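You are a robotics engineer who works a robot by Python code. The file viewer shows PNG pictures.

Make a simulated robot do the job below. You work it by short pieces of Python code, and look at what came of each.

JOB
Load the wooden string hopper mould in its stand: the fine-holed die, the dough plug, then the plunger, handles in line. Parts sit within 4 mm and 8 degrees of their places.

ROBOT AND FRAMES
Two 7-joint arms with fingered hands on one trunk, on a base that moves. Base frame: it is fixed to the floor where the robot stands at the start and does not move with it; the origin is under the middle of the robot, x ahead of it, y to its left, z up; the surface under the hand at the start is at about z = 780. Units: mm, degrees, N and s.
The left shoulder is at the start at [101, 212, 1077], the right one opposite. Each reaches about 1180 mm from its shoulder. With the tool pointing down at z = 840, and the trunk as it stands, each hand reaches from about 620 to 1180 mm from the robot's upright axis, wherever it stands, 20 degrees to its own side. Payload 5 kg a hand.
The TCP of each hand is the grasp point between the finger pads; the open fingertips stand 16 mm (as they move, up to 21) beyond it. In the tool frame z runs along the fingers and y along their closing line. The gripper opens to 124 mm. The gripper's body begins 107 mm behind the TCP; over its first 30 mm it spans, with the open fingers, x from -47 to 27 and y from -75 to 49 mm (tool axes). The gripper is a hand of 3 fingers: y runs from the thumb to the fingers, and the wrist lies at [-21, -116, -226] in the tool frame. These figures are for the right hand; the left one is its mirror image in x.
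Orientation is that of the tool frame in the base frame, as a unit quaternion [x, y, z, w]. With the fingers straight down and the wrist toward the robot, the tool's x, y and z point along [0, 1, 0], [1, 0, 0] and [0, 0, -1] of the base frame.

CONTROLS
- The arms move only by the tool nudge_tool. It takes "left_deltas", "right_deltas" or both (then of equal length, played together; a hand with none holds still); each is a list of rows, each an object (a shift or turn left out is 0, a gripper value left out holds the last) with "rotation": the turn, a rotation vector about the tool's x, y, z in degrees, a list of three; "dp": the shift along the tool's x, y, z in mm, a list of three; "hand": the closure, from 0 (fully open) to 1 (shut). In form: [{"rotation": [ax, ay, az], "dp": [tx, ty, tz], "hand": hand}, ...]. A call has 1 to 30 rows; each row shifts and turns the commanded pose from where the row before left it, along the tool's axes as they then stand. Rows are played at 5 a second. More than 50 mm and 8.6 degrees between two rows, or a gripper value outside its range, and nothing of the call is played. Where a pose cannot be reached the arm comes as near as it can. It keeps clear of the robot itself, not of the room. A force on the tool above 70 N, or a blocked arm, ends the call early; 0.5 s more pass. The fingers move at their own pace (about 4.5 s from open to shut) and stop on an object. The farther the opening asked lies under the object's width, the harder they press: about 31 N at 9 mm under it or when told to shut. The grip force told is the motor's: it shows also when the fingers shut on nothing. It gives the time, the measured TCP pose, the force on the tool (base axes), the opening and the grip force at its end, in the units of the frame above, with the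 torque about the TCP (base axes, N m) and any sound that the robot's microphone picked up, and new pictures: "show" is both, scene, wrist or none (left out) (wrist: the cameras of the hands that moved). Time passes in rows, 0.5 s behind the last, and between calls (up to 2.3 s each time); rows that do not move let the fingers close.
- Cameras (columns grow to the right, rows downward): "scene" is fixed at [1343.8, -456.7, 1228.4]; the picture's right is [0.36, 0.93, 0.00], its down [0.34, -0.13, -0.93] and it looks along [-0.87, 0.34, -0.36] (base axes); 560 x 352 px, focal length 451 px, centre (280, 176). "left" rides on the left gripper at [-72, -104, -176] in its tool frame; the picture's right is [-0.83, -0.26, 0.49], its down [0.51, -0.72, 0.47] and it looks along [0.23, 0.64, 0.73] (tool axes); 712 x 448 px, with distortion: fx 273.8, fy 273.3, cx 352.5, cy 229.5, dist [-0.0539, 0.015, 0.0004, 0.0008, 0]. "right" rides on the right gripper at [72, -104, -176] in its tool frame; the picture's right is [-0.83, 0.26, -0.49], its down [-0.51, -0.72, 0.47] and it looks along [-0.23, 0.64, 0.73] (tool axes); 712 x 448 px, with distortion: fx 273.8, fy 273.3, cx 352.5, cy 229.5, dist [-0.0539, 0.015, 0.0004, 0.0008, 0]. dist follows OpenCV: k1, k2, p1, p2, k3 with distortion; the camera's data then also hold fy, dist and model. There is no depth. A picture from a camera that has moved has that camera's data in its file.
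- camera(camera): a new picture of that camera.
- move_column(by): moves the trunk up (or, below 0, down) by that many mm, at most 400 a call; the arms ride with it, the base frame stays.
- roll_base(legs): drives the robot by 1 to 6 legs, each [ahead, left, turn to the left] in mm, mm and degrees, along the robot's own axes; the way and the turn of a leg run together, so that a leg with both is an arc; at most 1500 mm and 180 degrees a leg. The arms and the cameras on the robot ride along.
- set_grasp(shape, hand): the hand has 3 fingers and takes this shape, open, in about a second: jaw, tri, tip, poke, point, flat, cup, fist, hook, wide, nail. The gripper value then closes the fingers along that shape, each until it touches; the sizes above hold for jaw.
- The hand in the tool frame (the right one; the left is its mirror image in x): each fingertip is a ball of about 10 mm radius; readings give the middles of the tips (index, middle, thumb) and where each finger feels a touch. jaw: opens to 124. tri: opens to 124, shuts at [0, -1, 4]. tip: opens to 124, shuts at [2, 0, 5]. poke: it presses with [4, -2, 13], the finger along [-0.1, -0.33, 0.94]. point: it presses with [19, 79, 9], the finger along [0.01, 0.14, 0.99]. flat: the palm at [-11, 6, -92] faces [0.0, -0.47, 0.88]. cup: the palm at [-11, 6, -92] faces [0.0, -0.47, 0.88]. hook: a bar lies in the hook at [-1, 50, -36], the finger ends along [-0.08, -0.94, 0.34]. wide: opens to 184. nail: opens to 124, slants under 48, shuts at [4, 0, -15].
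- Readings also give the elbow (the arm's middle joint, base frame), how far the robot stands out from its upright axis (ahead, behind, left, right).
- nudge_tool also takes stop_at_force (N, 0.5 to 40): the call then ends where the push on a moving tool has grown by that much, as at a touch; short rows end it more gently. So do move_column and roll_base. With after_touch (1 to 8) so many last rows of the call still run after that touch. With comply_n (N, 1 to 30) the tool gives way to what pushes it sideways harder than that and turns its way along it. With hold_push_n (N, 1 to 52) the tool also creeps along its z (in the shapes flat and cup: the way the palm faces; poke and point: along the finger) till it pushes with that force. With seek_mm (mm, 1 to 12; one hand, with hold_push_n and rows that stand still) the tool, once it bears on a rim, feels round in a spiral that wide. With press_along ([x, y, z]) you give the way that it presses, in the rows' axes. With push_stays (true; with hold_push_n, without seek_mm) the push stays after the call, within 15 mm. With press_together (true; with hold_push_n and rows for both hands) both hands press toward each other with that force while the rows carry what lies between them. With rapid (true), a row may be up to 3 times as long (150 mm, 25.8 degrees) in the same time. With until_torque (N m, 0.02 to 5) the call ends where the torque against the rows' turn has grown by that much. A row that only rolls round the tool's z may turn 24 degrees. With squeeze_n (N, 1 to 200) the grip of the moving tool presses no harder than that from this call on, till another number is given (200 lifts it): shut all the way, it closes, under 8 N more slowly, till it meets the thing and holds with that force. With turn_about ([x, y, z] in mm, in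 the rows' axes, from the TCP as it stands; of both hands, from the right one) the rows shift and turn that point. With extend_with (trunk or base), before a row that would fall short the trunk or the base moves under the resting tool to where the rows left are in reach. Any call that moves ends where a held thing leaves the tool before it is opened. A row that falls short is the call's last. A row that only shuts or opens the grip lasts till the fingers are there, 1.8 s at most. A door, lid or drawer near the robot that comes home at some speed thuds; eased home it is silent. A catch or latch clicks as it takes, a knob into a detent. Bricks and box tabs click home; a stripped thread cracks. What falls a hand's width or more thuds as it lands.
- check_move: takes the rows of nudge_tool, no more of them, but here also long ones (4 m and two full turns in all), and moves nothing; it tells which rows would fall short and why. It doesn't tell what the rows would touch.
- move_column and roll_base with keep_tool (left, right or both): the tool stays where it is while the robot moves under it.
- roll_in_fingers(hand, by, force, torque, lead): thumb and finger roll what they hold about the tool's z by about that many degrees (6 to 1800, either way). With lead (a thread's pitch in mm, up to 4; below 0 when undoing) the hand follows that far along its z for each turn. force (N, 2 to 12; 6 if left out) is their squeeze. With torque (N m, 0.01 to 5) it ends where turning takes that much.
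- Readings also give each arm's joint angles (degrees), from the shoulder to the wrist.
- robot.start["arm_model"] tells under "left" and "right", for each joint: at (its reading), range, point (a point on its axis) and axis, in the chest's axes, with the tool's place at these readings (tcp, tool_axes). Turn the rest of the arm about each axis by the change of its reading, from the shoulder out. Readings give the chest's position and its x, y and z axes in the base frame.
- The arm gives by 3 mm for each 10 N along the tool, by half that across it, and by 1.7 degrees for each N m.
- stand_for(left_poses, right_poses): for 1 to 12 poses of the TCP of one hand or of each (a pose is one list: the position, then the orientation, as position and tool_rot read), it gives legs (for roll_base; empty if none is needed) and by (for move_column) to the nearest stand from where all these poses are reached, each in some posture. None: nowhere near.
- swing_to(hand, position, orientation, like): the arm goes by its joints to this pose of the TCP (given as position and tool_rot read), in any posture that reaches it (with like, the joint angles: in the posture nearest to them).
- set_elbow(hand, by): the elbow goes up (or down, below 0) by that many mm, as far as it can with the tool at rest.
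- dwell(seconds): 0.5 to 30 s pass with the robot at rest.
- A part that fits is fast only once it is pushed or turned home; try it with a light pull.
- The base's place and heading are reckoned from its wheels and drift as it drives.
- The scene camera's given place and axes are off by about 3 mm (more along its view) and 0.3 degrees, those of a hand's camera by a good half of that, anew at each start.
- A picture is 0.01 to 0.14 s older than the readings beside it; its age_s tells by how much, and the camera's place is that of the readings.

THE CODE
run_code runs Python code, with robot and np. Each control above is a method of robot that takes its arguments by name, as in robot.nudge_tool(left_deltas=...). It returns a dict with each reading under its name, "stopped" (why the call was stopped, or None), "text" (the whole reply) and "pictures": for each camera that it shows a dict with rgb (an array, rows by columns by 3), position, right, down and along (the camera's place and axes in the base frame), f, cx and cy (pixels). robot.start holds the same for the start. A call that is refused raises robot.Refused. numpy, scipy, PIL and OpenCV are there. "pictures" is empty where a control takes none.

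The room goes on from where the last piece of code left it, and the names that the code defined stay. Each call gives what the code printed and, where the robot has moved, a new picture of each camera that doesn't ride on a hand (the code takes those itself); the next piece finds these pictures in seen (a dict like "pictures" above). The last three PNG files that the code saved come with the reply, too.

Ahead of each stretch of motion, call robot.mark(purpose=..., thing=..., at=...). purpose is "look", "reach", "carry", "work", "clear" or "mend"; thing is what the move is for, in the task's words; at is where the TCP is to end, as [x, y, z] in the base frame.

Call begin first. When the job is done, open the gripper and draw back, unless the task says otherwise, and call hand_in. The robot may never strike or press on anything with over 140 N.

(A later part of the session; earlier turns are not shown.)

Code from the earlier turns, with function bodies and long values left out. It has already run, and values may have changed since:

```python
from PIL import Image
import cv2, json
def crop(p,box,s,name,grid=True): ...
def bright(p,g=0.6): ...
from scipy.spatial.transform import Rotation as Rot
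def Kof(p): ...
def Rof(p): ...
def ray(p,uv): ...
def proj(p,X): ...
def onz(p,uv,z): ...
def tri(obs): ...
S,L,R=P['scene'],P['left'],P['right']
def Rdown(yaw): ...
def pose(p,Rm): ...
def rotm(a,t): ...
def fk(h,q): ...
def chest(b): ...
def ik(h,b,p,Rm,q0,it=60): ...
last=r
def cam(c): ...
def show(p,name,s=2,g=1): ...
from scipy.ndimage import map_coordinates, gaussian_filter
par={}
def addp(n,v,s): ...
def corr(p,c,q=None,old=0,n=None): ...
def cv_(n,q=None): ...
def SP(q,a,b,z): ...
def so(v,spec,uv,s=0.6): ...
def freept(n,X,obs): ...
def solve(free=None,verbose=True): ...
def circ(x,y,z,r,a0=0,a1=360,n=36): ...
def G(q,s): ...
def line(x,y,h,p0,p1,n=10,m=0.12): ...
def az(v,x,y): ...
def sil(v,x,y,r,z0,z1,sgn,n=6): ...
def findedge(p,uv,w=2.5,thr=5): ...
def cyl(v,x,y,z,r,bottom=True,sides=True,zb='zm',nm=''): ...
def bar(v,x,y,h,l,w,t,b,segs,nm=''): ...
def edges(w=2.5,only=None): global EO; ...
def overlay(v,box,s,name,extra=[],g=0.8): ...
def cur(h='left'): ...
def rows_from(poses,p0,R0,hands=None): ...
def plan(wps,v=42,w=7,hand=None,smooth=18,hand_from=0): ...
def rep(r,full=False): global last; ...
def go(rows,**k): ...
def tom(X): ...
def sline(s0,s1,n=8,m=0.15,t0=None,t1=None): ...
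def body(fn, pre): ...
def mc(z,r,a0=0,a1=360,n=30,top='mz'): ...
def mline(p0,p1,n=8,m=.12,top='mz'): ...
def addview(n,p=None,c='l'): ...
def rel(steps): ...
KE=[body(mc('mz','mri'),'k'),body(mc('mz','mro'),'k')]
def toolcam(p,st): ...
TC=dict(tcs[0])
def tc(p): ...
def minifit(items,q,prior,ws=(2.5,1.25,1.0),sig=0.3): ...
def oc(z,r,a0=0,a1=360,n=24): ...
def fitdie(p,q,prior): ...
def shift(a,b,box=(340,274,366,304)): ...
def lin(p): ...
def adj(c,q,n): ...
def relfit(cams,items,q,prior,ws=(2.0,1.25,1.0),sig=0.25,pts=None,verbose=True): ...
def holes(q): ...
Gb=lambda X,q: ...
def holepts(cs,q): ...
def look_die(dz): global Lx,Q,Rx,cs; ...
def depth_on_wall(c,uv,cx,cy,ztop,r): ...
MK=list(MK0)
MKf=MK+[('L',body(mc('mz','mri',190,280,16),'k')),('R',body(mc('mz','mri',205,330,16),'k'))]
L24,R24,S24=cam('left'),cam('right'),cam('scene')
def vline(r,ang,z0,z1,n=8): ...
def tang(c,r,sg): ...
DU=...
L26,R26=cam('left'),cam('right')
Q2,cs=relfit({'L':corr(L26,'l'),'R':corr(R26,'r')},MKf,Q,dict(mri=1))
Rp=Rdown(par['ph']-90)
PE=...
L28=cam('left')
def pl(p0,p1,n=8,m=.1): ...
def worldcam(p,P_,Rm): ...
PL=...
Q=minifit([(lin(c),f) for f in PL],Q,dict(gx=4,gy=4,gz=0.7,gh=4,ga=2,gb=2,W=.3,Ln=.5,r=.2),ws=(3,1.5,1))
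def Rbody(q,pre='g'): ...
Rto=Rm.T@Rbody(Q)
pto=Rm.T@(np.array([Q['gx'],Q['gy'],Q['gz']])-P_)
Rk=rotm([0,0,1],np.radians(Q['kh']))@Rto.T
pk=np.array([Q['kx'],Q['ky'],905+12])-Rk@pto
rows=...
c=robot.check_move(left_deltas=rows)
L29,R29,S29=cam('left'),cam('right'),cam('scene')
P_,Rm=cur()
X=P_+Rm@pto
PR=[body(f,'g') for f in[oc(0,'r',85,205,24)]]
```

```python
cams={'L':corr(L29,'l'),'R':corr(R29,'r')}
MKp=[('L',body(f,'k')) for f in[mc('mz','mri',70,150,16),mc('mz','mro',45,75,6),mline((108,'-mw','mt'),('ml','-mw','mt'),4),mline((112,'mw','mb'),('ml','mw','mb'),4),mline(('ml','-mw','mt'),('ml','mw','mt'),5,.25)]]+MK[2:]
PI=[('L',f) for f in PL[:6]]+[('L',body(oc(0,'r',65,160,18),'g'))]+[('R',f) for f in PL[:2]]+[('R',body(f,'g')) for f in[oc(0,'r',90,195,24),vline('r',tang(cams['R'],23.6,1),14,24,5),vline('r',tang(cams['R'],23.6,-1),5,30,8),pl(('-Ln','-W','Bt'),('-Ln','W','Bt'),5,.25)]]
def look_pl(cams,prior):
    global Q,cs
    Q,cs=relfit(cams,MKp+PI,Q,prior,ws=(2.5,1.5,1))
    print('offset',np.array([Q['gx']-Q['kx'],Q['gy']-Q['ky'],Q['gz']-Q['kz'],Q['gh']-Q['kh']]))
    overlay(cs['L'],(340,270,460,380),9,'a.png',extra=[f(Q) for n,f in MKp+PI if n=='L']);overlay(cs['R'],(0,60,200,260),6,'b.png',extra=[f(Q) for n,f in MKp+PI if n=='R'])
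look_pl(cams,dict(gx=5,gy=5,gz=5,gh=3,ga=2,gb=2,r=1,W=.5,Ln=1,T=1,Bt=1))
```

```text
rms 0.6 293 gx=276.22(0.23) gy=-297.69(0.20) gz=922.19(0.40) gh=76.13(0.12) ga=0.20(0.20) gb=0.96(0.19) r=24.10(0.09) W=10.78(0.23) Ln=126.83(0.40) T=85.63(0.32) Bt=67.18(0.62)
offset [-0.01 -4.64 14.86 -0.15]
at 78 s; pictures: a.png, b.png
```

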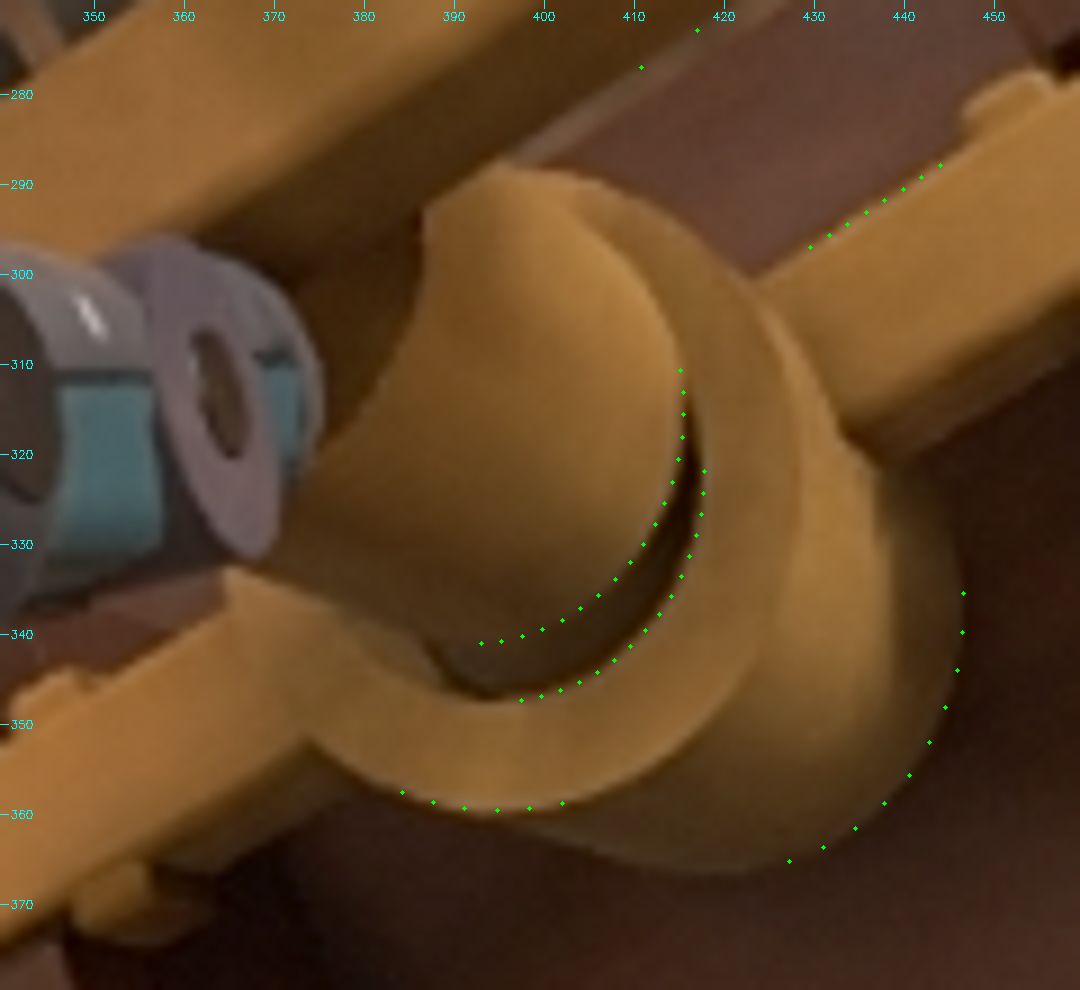

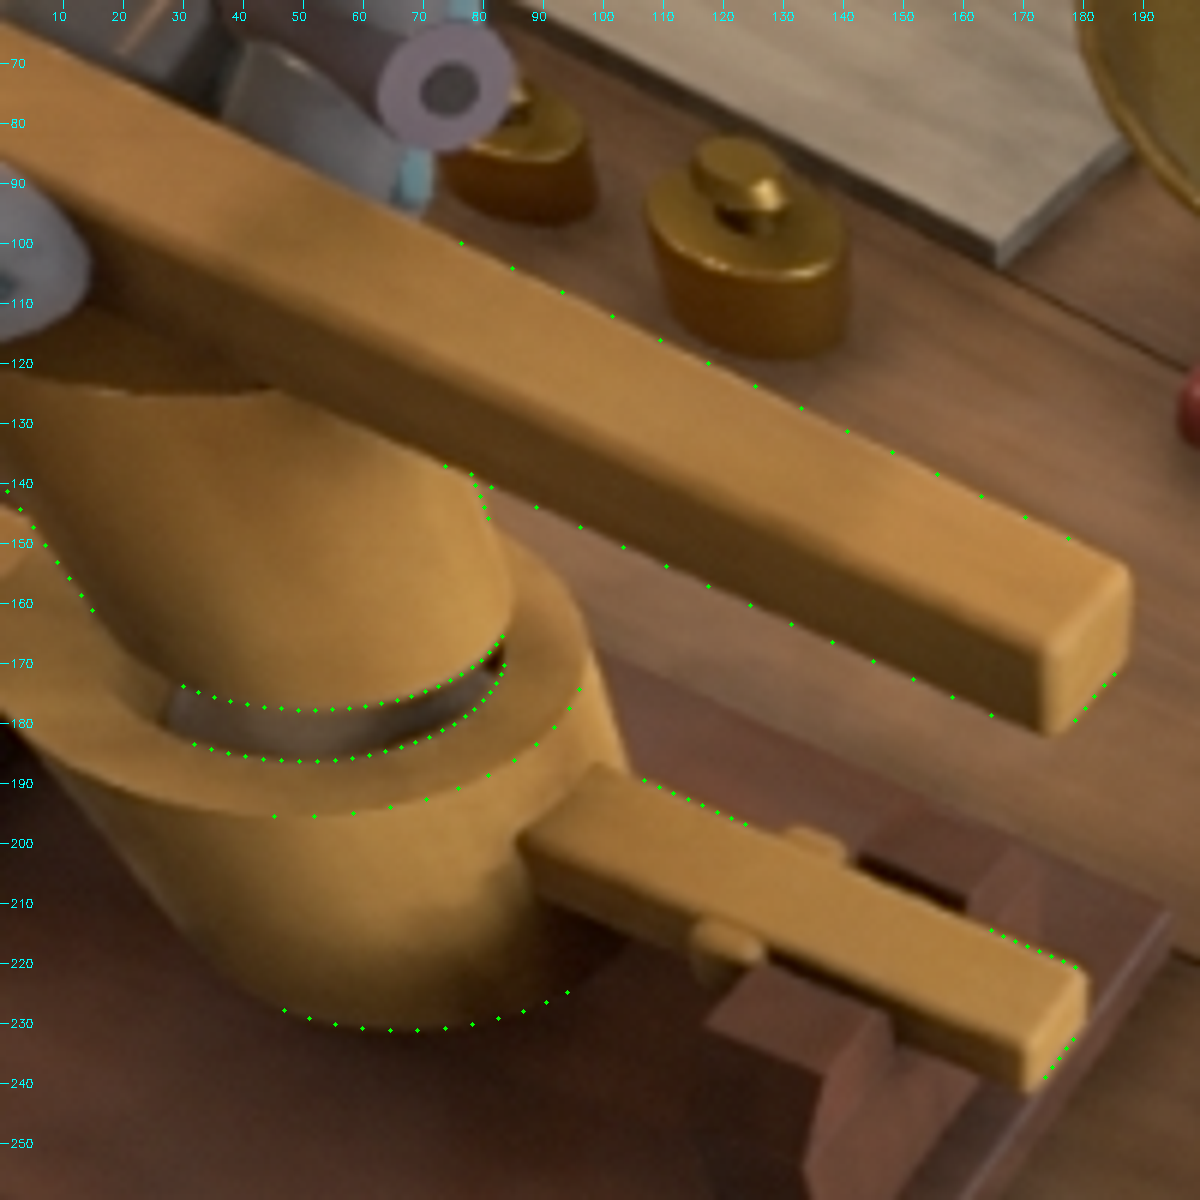

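```python
P_,Rm=cur();g=np.array([Q['gx'],Q['gy'],Q['gz']]);gt=np.array([Q['kx'],Q['ky'],Q['kz']+4.5])
dR=Rot.from_matrix(rotm([0,0,1],np.radians(Q['kh']))@Rbody(Q).T).as_rotvec()*0.9
ps=[]
for f,fz in[(.3,.2),(.7,.5),(1,.8),(1,1)]:
    D=Rot.from_rotvec(dR*f).as_matrix();ps.append((g+(gt-g)*[f,f,fz]+D@(P_-g),D@Rm))
go(rows_from(ps,P_,Rm))
Q.update(gx=gt[0],gy=gt[1],gz=gt[2],ga=0,gb=0.1,gh=Q['kh'])
L30,R30=cam('left'),cam('right')
Q,cs=relfit({'L':corr(L30,'l'),'R':corr(R30,'r')},[k for i,k in enumerate(MKp) if i not in(0,10)]+[k for i,k in enumerate(PI) if i not in(6,9)],Q,dict(gx=5,gy=5,gz=5,gh=3,ga=2,gb=2))
Q,cs=relfit(cs,MKp+PI,Q,dict(gx=5,gy=5,gz=5,gh=3,ga=2,gb=2),ws=(1,1))
print('offset',np.array([Q['gx']-Q['kx'],Q['gy']-Q['ky'],Q['gz']-Q['kz'],Q['gh']-Q['kh']]))
overlay(cs['L'],(340,270,460,380),9,'a.png',extra=[f(Q) for n,f in MKp+PI if n=='L']);overlay(cs['R'],(0,60,200,260),6,'b.png',extra=[f(Q) for n,f in MKp+PI if n=='R'])
```

```text
t 79.6 stopped None pos [ 278.3 -293.2  993.1] yaw -19.38 z [0.0031, 0.0095, -0.9999] F [0.9, 0.1, -1.1] T [-0.02, 0.0, 0.0] w 16.7 gf 17.8 
 tips [[-8.1, 16.1, 5.0], [15.7, 15.6, 4.5], [0.9, -21.3, 3.4]] q [151.5, 9.1, -90.2, 121.7, 79.0, -95.1, 112.2] el [433.5, 120.4, 1278.1]
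  | left_touch: [[-7.4, 9.5, 5.6], [15.4, 8.2, 5.7], [1.1, -12.9, 3.5]]
  | left joints allow a turn about the tool's z of: [270.0, -80.0]
rms 0.63 204 gx=276.18(0.25) gy=-292.35(0.13) gz=911.77(0.24) gh=76.01(0.07) ga=0.20(0.22) gb=0.07(0.11)
rms 0.59 281 gx=276.17(0.12) gy=-292.46(0.11) gz=911.86(0.19) gh=76.00(0.07) ga=0.22(0.10) gb=0.06(0.10)
offset [-0.06  0.59  4.54 -0.28]
at 80 s; pictures: scene, a.png, b.png
```

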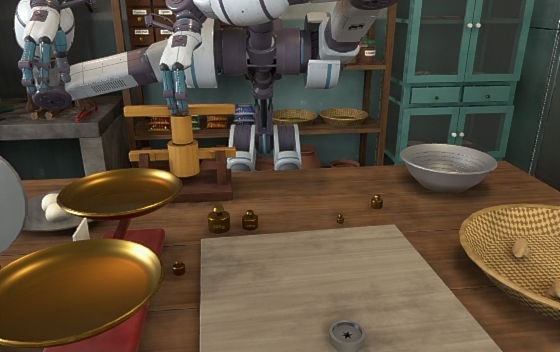

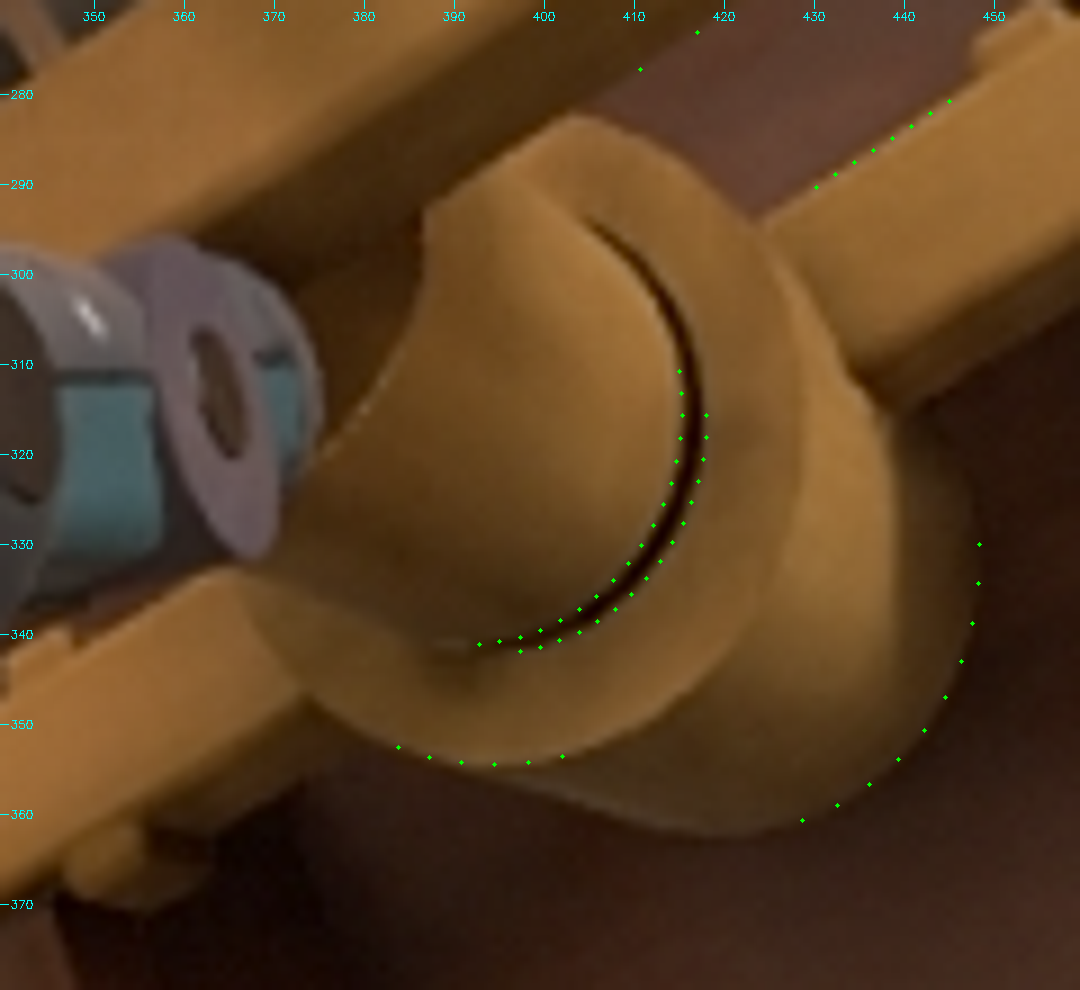

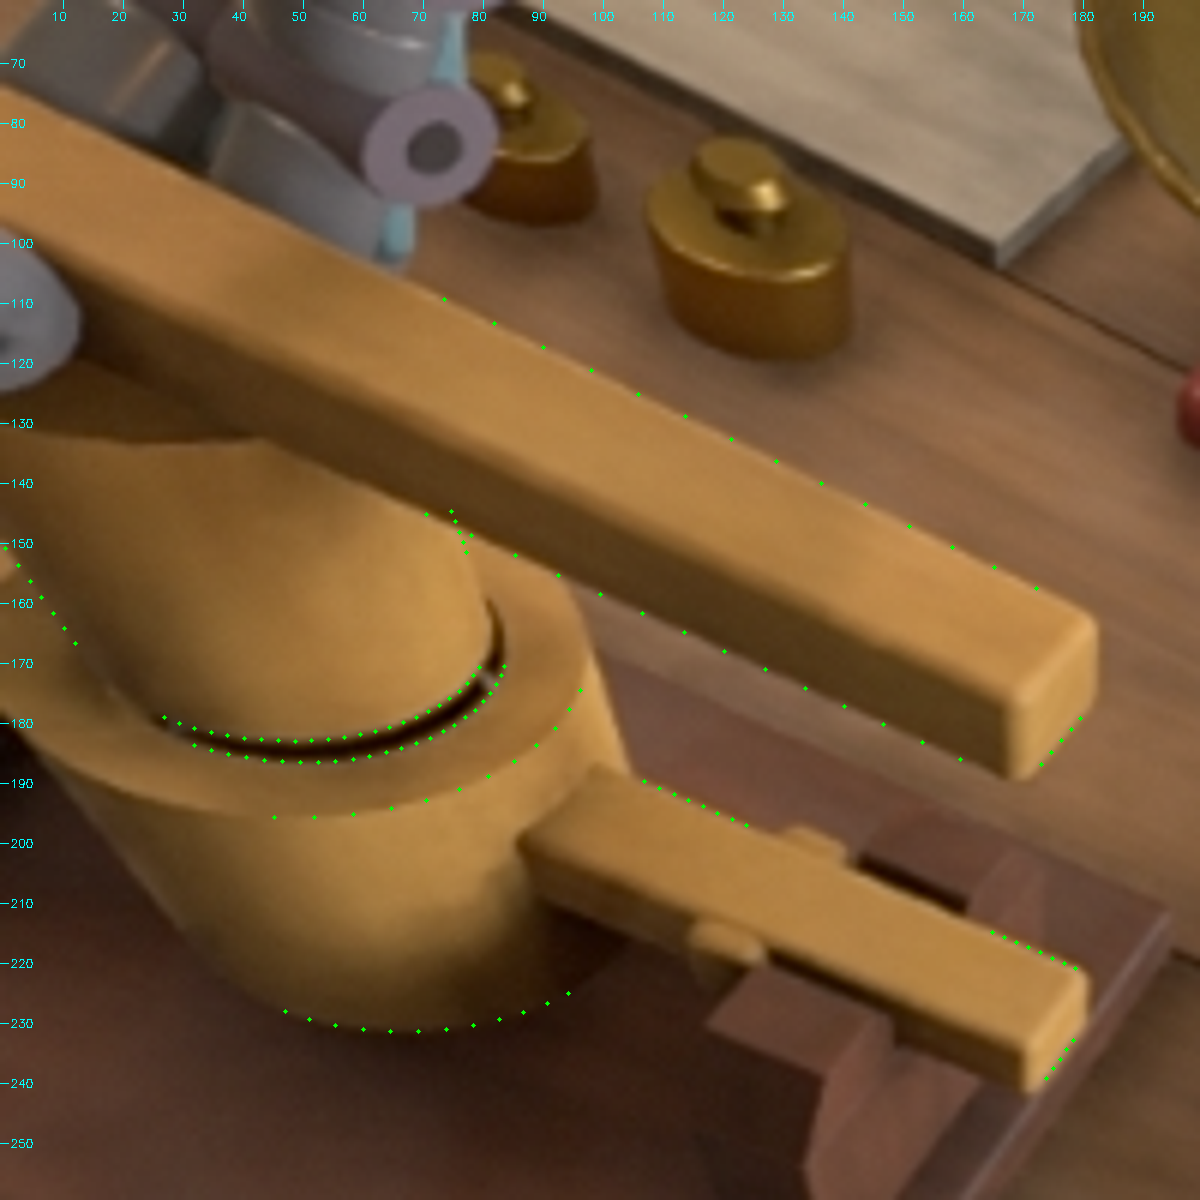

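```python
z0=last['left_position'][2]
go(rel([((0.15,-0.4,-1),0.1),((0.1,-0.3,-1.5),0.1),((0,0,-1.5),0),((0,0,-1.5),0),((0,0,-2),0)]+[((0,0,-3.5),0)]*5+[((0,0,-1.5),0)]*6),stop_at_force=5)
L31,R31,S31=cam('left'),cam('right'),cam('scene')
Q['gz']+=last['left_position'][2]-z0;print('depth',Q['gz']-Q['kz'])
overlay(corr(L31,'l'),(220,150,560,400),4,'a.png',extra=KE+[f(Q) for f in PL[:6]]);overlay(corr(R31,'r'),(0,60,200,260),6,'b.png',extra=KE+[f(Q) for f in PL[:2]]);crop(bright(S31,0.7),(110,70,270,200),8,'c.png')
```

```text
t 82.8 stopped stopped in row 13 (left hand): the force on the tool changed by as much as was asked; the commanded pose now lies on the row's line, as far along as the tool got pos [ 278.3 -293.8  969. ] yaw -18.96 z [0.0047, 0.0107, -0.9999] F [-0.4, 0.6, 0.1] T [0.0, -0.02, 0.0] w 16.2 gf 17.8 
 tips [[-8.1, 16.1, 5.0], [15.7, 15.6, 4.5], [0.9, -21.3, 3.4]] q [149.7, 8.5, -91.9, 122.6, 76.7, -95.0, 114.2] el [438.7, 110.0, 1264.4]
  | left_touch: [[-8.0, 9.0, 5.6], [14.7, 7.9, 5.5], [0.3, -13.8, 3.1]]
  | left joints allow a turn about the tool's z of: [270.0, -80.0]
  | stopped in row 13 (left hand): the force on the tool changed by as much as was asked; the commanded pose now lies on the row's line, as far along as the tool got
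depth -19.56389681602184
at 83 s; pictures: scene, a.png, b.png, c.png
```

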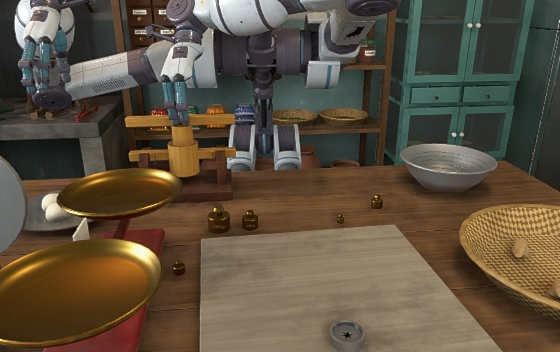

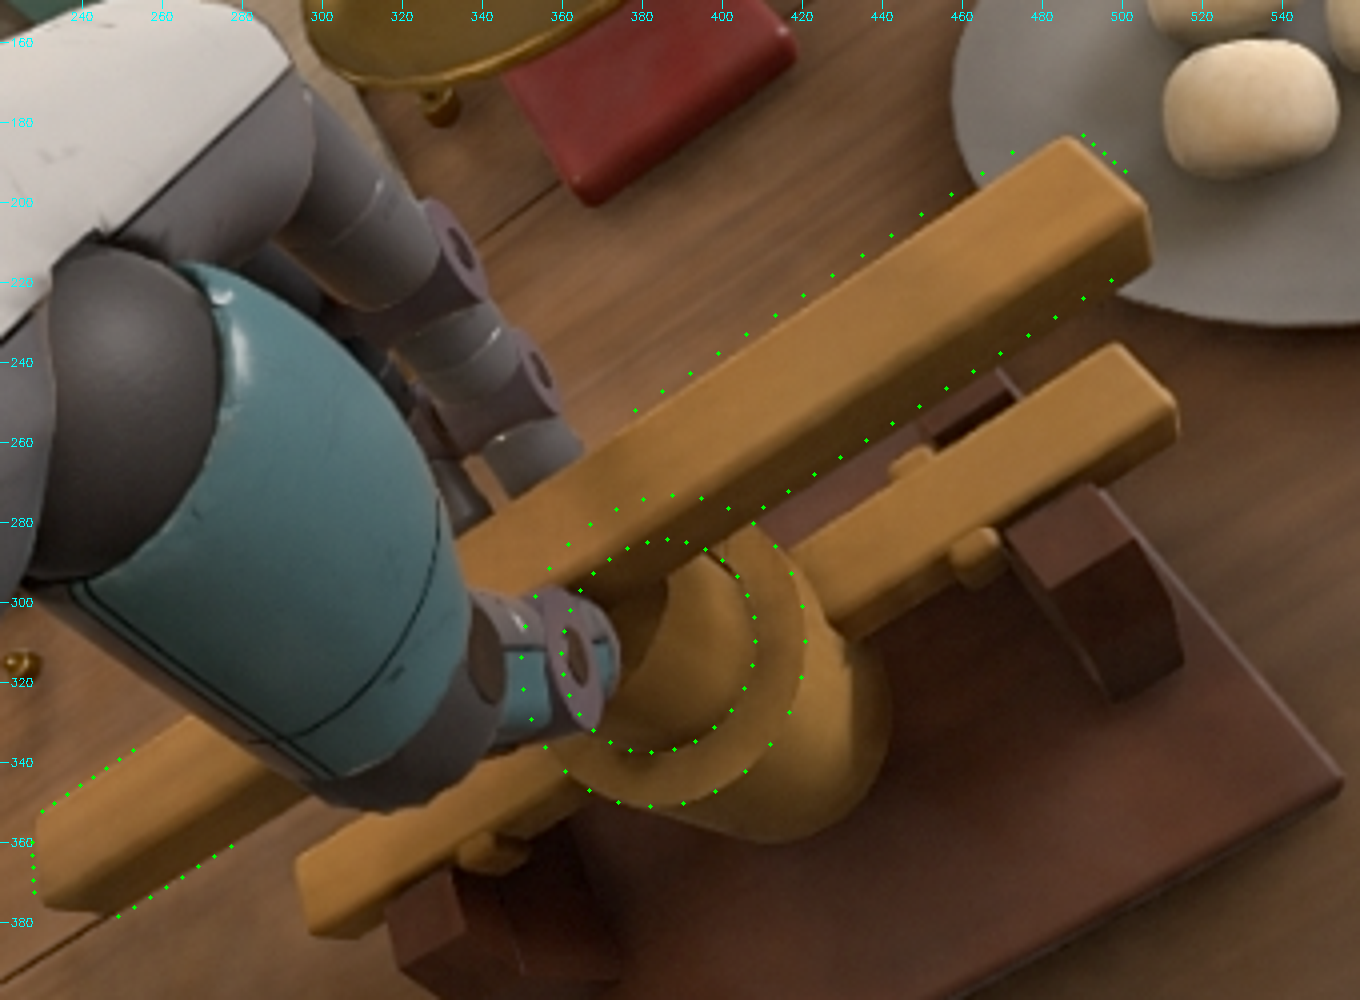

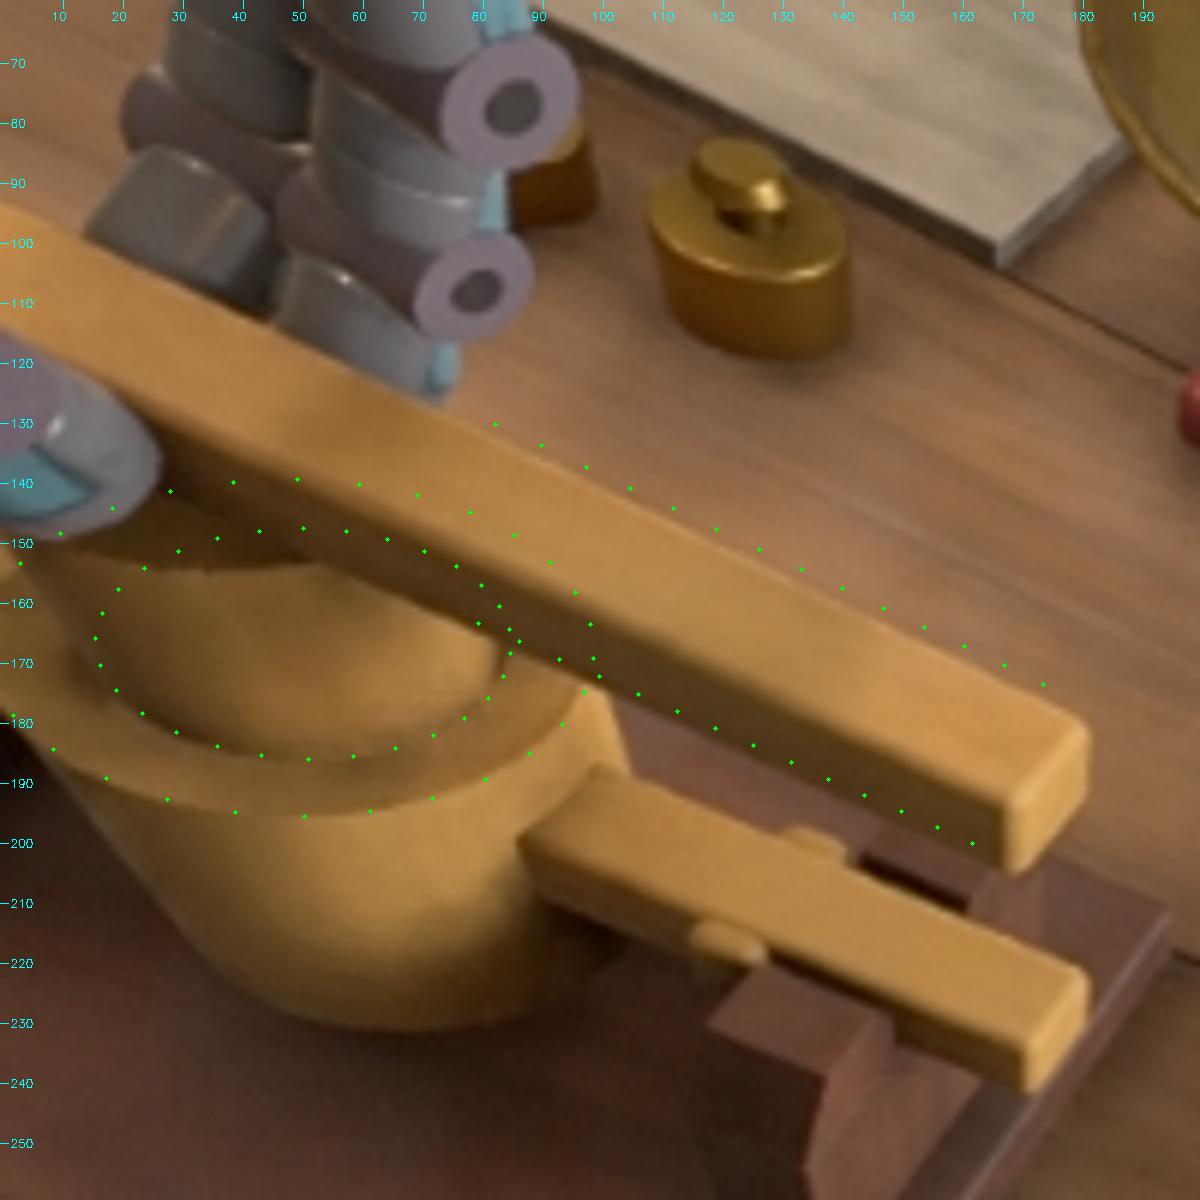

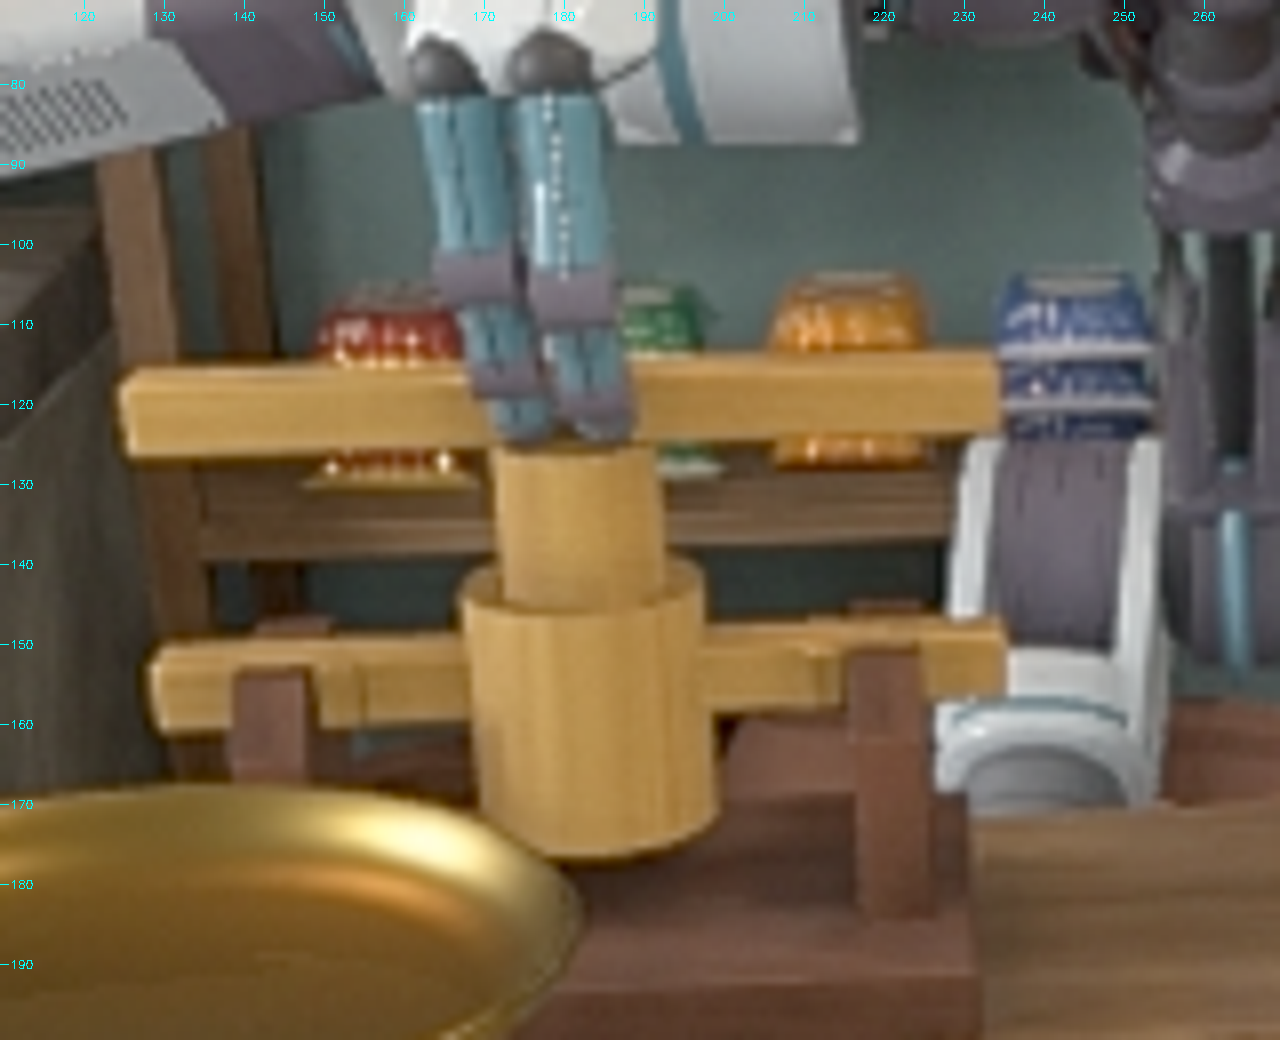

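```python
Qd=dict(Q);Qd.update(gx=Q['kx'],gy=Q['ky']+.5,gz=Q['kz']-25,gh=76,ga=0,gb=0,r=22.88)
Qd,cs=relfit({'L':corr(L26,'l'),'R':corr(R26,'r')},MKf+[('L',body(oc(0,'r',210,325,24),'g')),('R',body(oc(0,'r',245,385,24),'g'))],Qd,dict(gx=2,gy=2,gz=3,ga=3,gb=3))
print('dough',np.array([Qd['gx']-Q['kx'],Qd['gy']-Q['ky'],Qd['gz']-Q['kz']]))
MKq=[k for i,k in enumerate(MKp) if i not in(0,1,10)]
PJ=[('L',f) for f in PL[:6]]+[('R',f) for f in PL[:2]]+[PI[-1]]
Q.update(gb=-1.2,gz=Q['kz']-20.3)
Q,cs=relfit({'L':corr(L31,'l'),'R':corr(R31,'r')},MKq+PJ,Q,dict(gx=5,gy=5,gz=5,gh=3,ga=1,gb=2))
print('offset',np.array([Q['gx']-Q['kx'],Q['gy']-Q['ky'],Q['gz']-Q['kz'],Q['gh']-Q['kh']]))
overlay(cs['R'],(0,60,200,260),6,'b.png',extra=[f(Q) for n,f in MKq+PJ if n=='R'])
# dough's chamfer, from the picture where it hung free
Qe=dict(Q);Qe.update(gx=277.98,gy=-293.93,gz=919.93,gh=76,ga=-.87,gb=.65,r=22.88,H=27.94,rt=21,Ht=29.9)
Qe,cs=relfit({'L':corr(L24,'l'),'R':corr(R24,'r')},MK+DU+[('L',body(oc('Ht','rt',110,200,16),'g')),('R',body(oc('Ht','rt',150,230,16),'g'))],Qe,dict(gx=5,gy=5,gz=5,ga=2,gb=2,r=1,H=2,rt=1,Ht=2),ws=(1.25,1))
```

```text
rms 0.83 213 gx=275.98(0.63) gy=-291.53(0.27) gz=880.32(0.61) ga=-4.06(1.84) gb=-0.90(1.62)
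dough [ -0.25   1.52 -27.  ]
rms 0.55 190 gx=276.25(0.72) gy=-291.66(0.27) gz=887.86(0.24) gh=75.72(0.08) ga=-0.36(0.61) gb=-0.36(0.11)
offset [  0.02   1.39 -19.46  -0.57]
rms 0.63 249 gx=278.06(0.20) gy=-293.98(0.17) gz=920.02(0.31) ga=-1.45(0.44) gb=0.45(0.40) r=22.85(0.13) H=27.92(0.29) rt=22.55(0.21) Ht=32.96(0.39)
at 83 s; pictures: b.png
```

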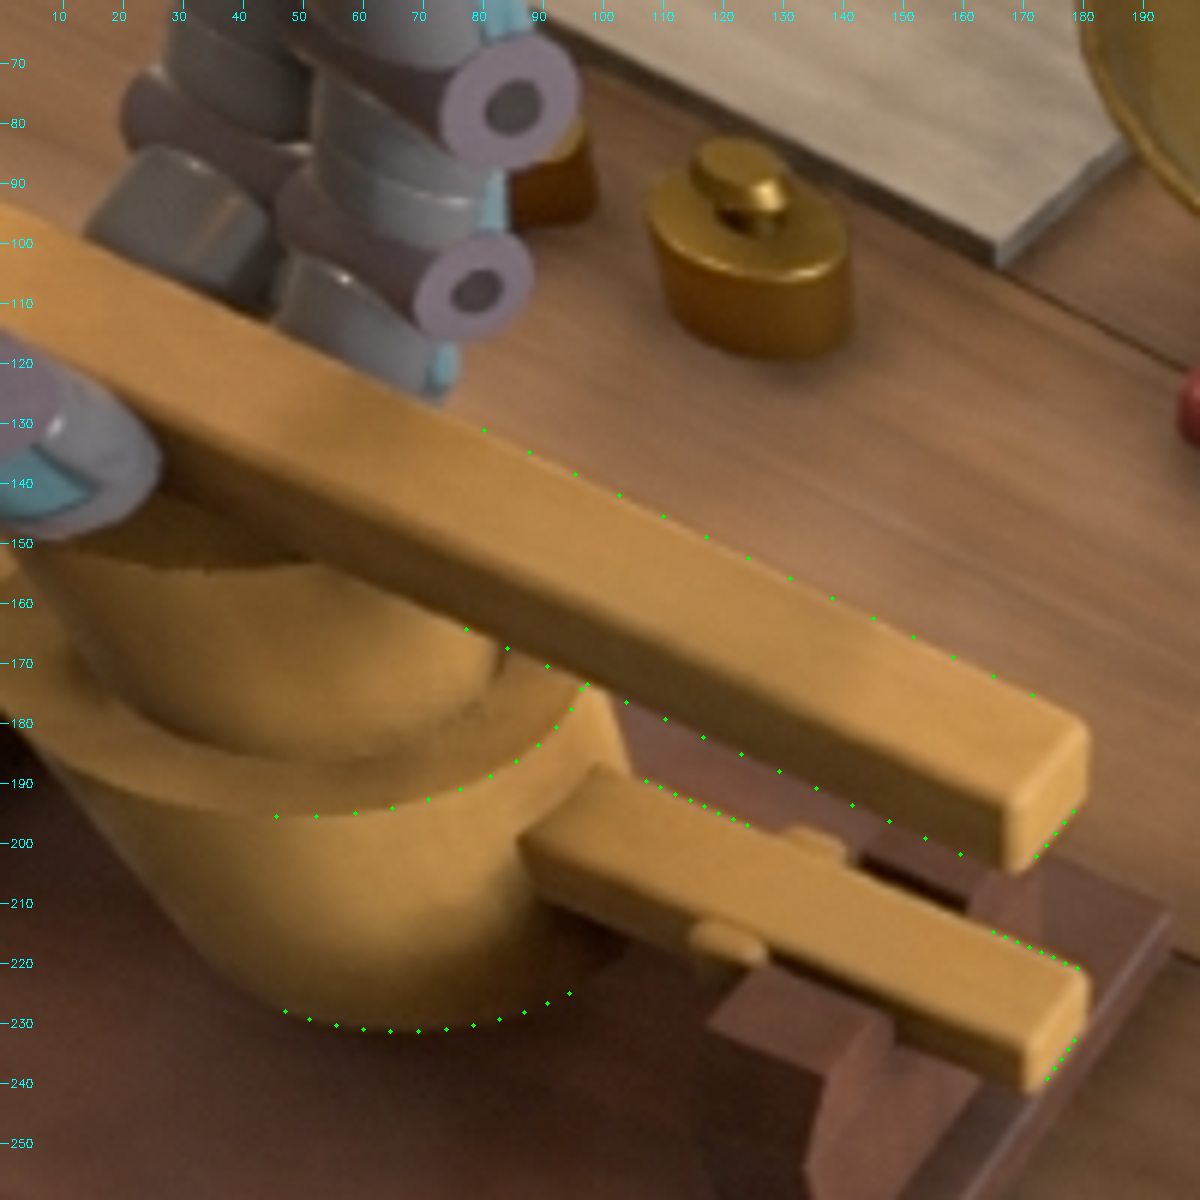

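```python
p0,R0_=cur()
robot.mark(purpose='clear',thing='plunger',at=[390,-200,1090])
go([{'hand':0.66}])
rows,poses=plan([(p0+[0,0,65],R0_),((390,-200,1090),Rdown(-25))],v=30,smooth=15)
c=robot.check_move(left_deltas=rows);print(len(rows),c['text'])
L32,R32=cam('left'),cam('right')
Q,cs=relfit({'L':corr(L32,'l'),'R':corr(R32,'r')},MKq+PJ,Q,dict(gx=5,gy=5,gz=5,gh=3,ga=1,gb=2),ws=(3,2,1))
print('offset',np.array([Q['gx']-Q['kx'],Q['gy']-Q['ky'],Q['gz']-Q['kz'],Q['gh']-Q['kh']]))
overlay(cs['L'],(220,150,560,400),4,'a.png',extra=[f(Q) for n,f in MKq+PJ if n=='L'])
if abs(Q['gh']-Q['kh'])<4 and 'every row' in c['text']: go(rows)
R33,S33=cam('right'),cam('scene')
overlay(corr(R33,'r'),(0,60,220,320),5,'b.png',extra=[f(Q) for n,f in MKq+PJ if n=='R']);crop(bright(S33,0.7),(110,70,270,200),8,'c.png')
```

```text
t 84.3 stopped None pos [ 278.3 -293.9  968.7] yaw -18.96 z [0.0019, 0.0112, -0.9999] F [0.2, -0.1, 0.4] T [-0.01, 0.01, -0.01] w 41.7 gf 0.1 
 tips [[-8.2, 31.0, 5.5], [14.9, 30.7, 4.7], [0.6, -32.9, 3.0]] q [149.7, 8.5, -91.9, 122.6, 76.8, -95.0, 114.2] el [438.7, 110.0, 1264.4]
  | left_mean force: [-0.06, -0.42, 0.55]
  | right_mean force: [-0.06, -0.02, -0.15]
  | left joints allow a turn about the tool's z of: [270.0, -80.0]
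10 every row is in reach
left fingertips at the last pose, as now bent (base frame): [[415.0, -221.0, 1084.0], [425.0, -200.0, 1084.0], [362.0, -187.0, 1086.0]]
rms 0.66 185 gx=275.91(0.72) gy=-291.76(0.27) gz=887.45(0.23) gh=75.68(0.08) ga=-0.08(0.60) gb=-0.22(0.11)
offset [ -0.33   1.29 -19.88  -0.6 ]
t 86.6 stopped None pos [ 391.1 -199.4 1089.4] yaw -25.16 z [-0.0005, 0.0044, -1.0] F [-0.5, 0.2, 1.2] T [-0.01, 0.0, 0.02] w 42.1 gf 0.1 
 tips [[-8.2, 31.0, 5.5], [14.9, 30.7, 4.7], [0.6, -32.9, 3.0]] q [152.6, 28.9, -84.1, 121.3, 82.2, -92.3, 87.1] el [447.3, 283.1, 1271.0]
  | left joints allow a turn about the tool's z of: [240.0, -100.0]
at 87 s; pictures: scene, a.png, b.png, c.png
```

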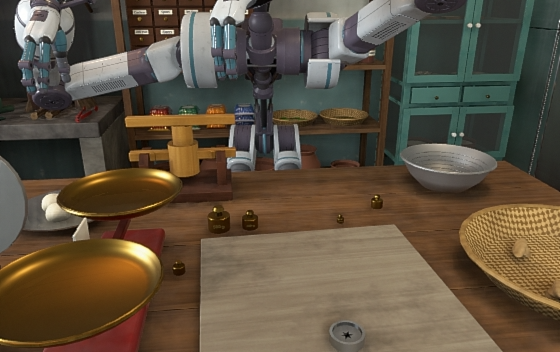

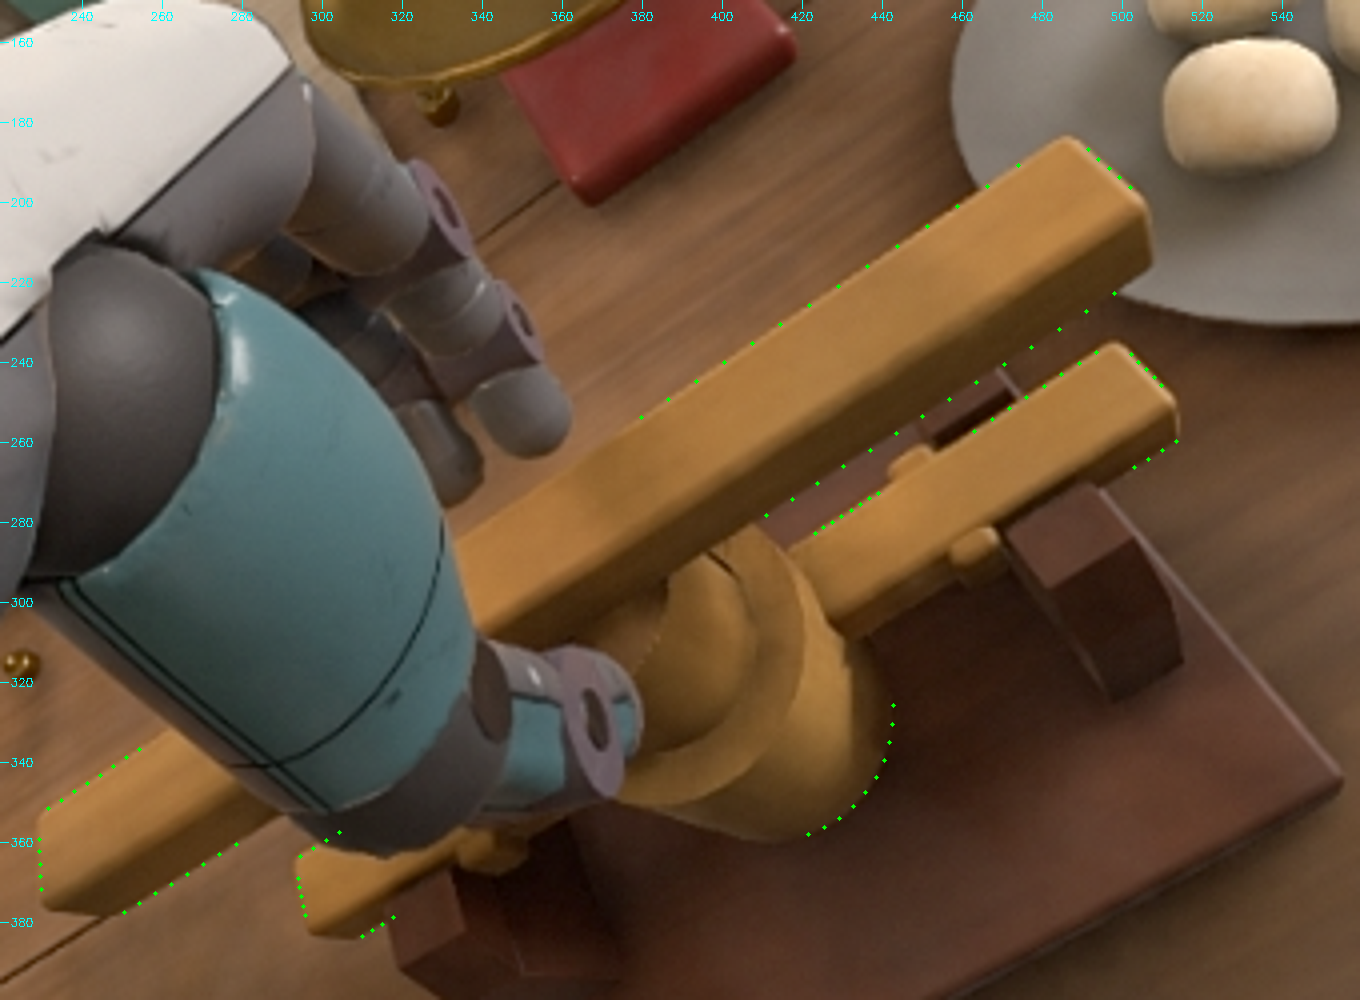

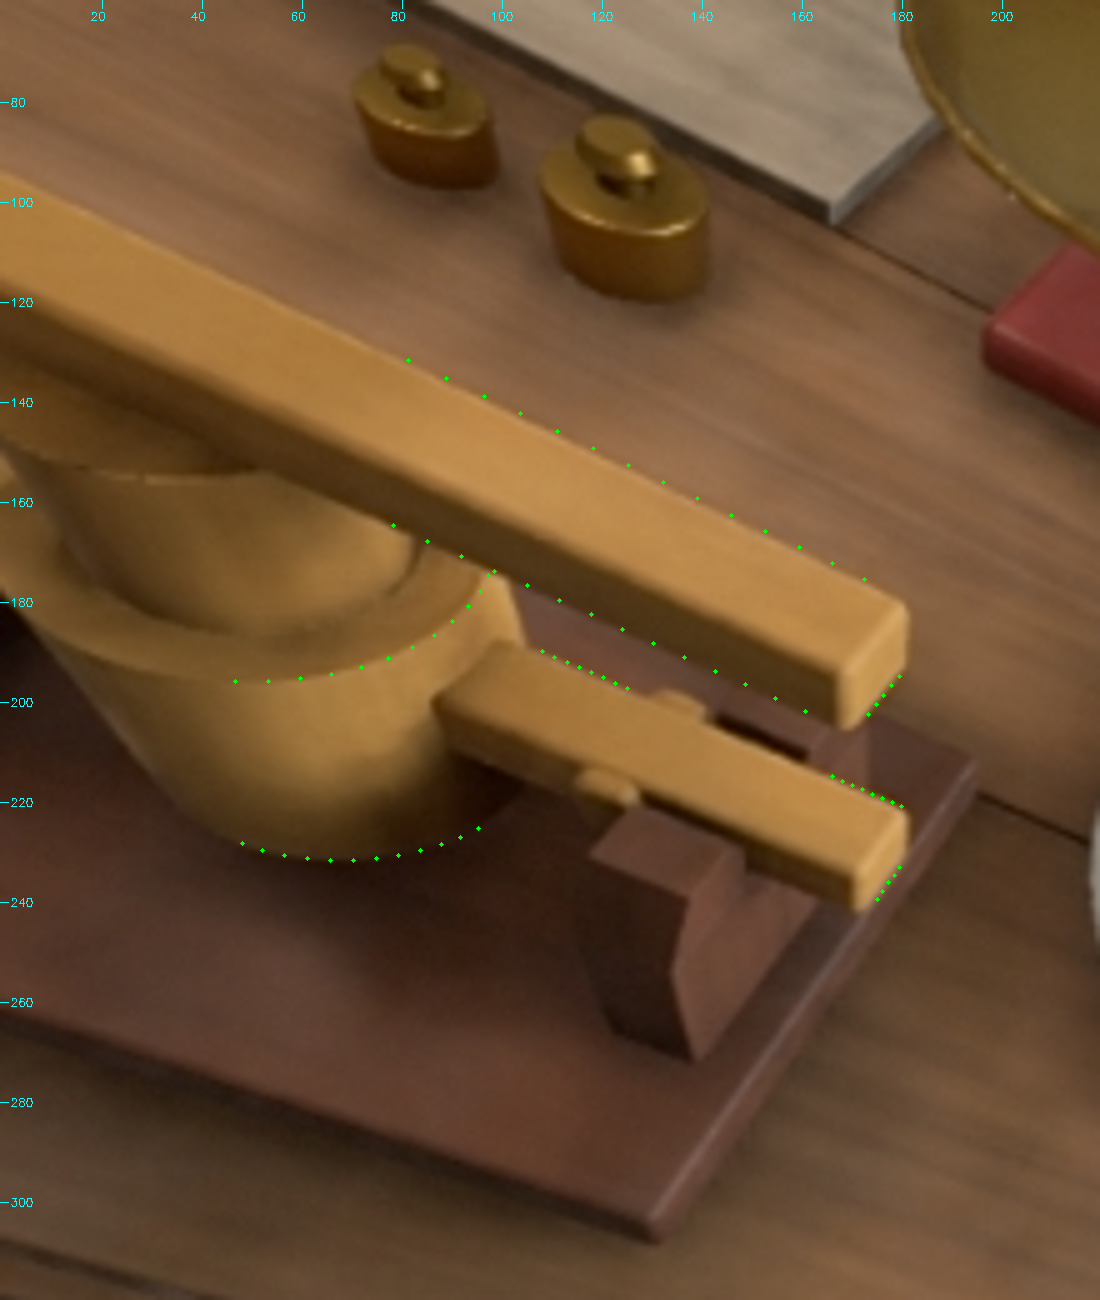

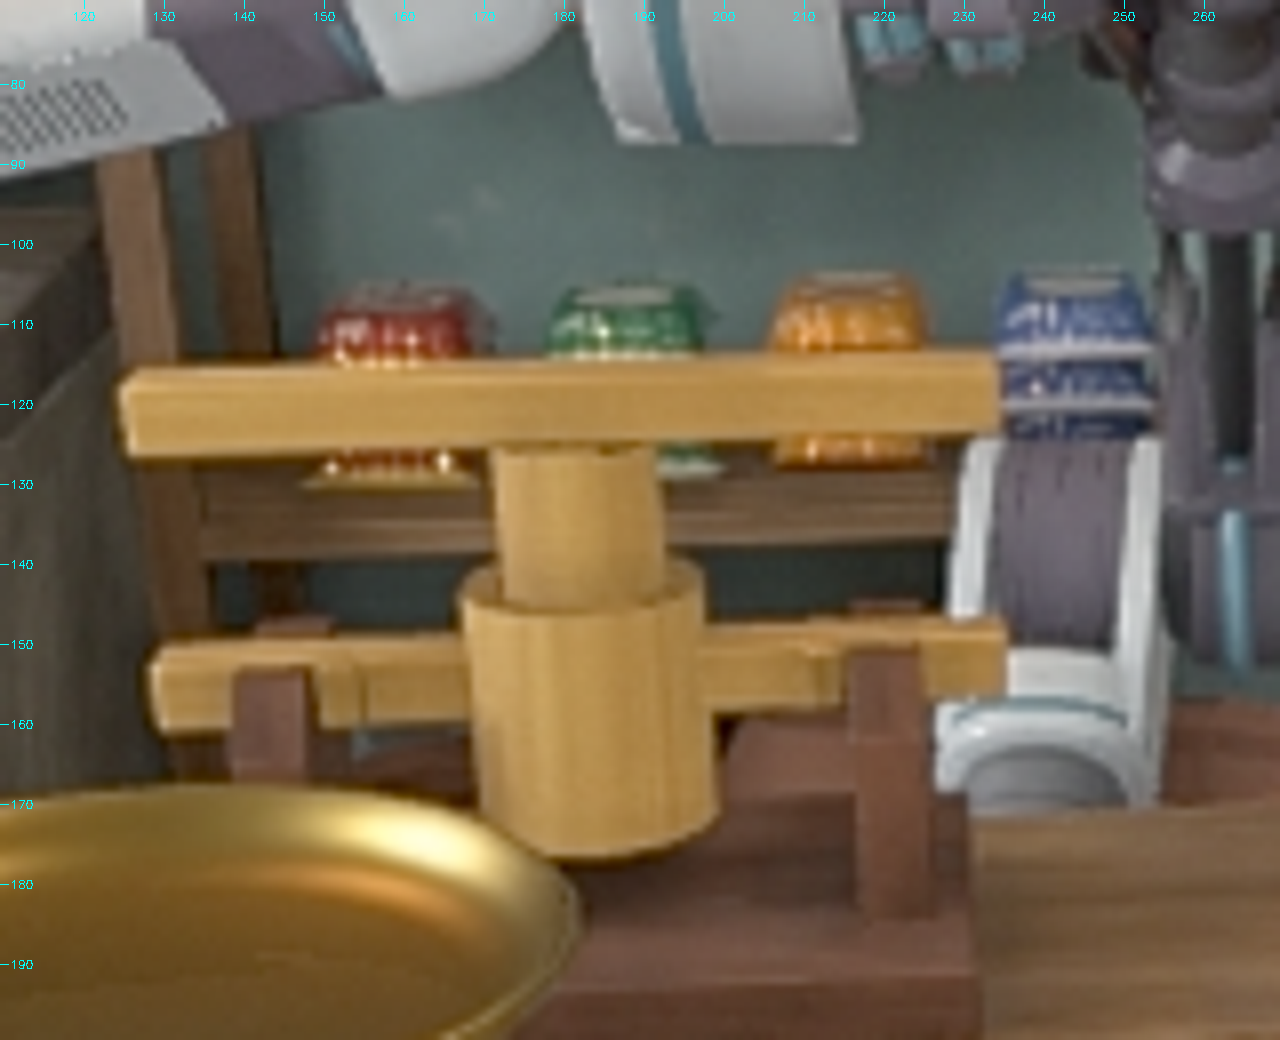

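```python
a=S['rgb'].astype(float);b=S33['rgb'].astype(float);b*=a[250:,:180].mean()/b[250:,:180].mean()
d=np.clip(gaussian_filter(abs(a-b).mean(2),0.7)*6,0,255).astype(np.uint8)
Image.fromarray(np.vstack([np.dstack([d]*3),S33['rgb']])).resize((1120,1408),Image.LANCZOS).save('a.png')
print('mould vs stand',Q['kx']-par['sx'],Q['ky']-par['sy'],Q['kh']-par['sh'])
```

```text
mould vs stand -0.915164601015988 -1.0178943222197177 0.38327658030128475
at 87 s; pictures: a.png
```

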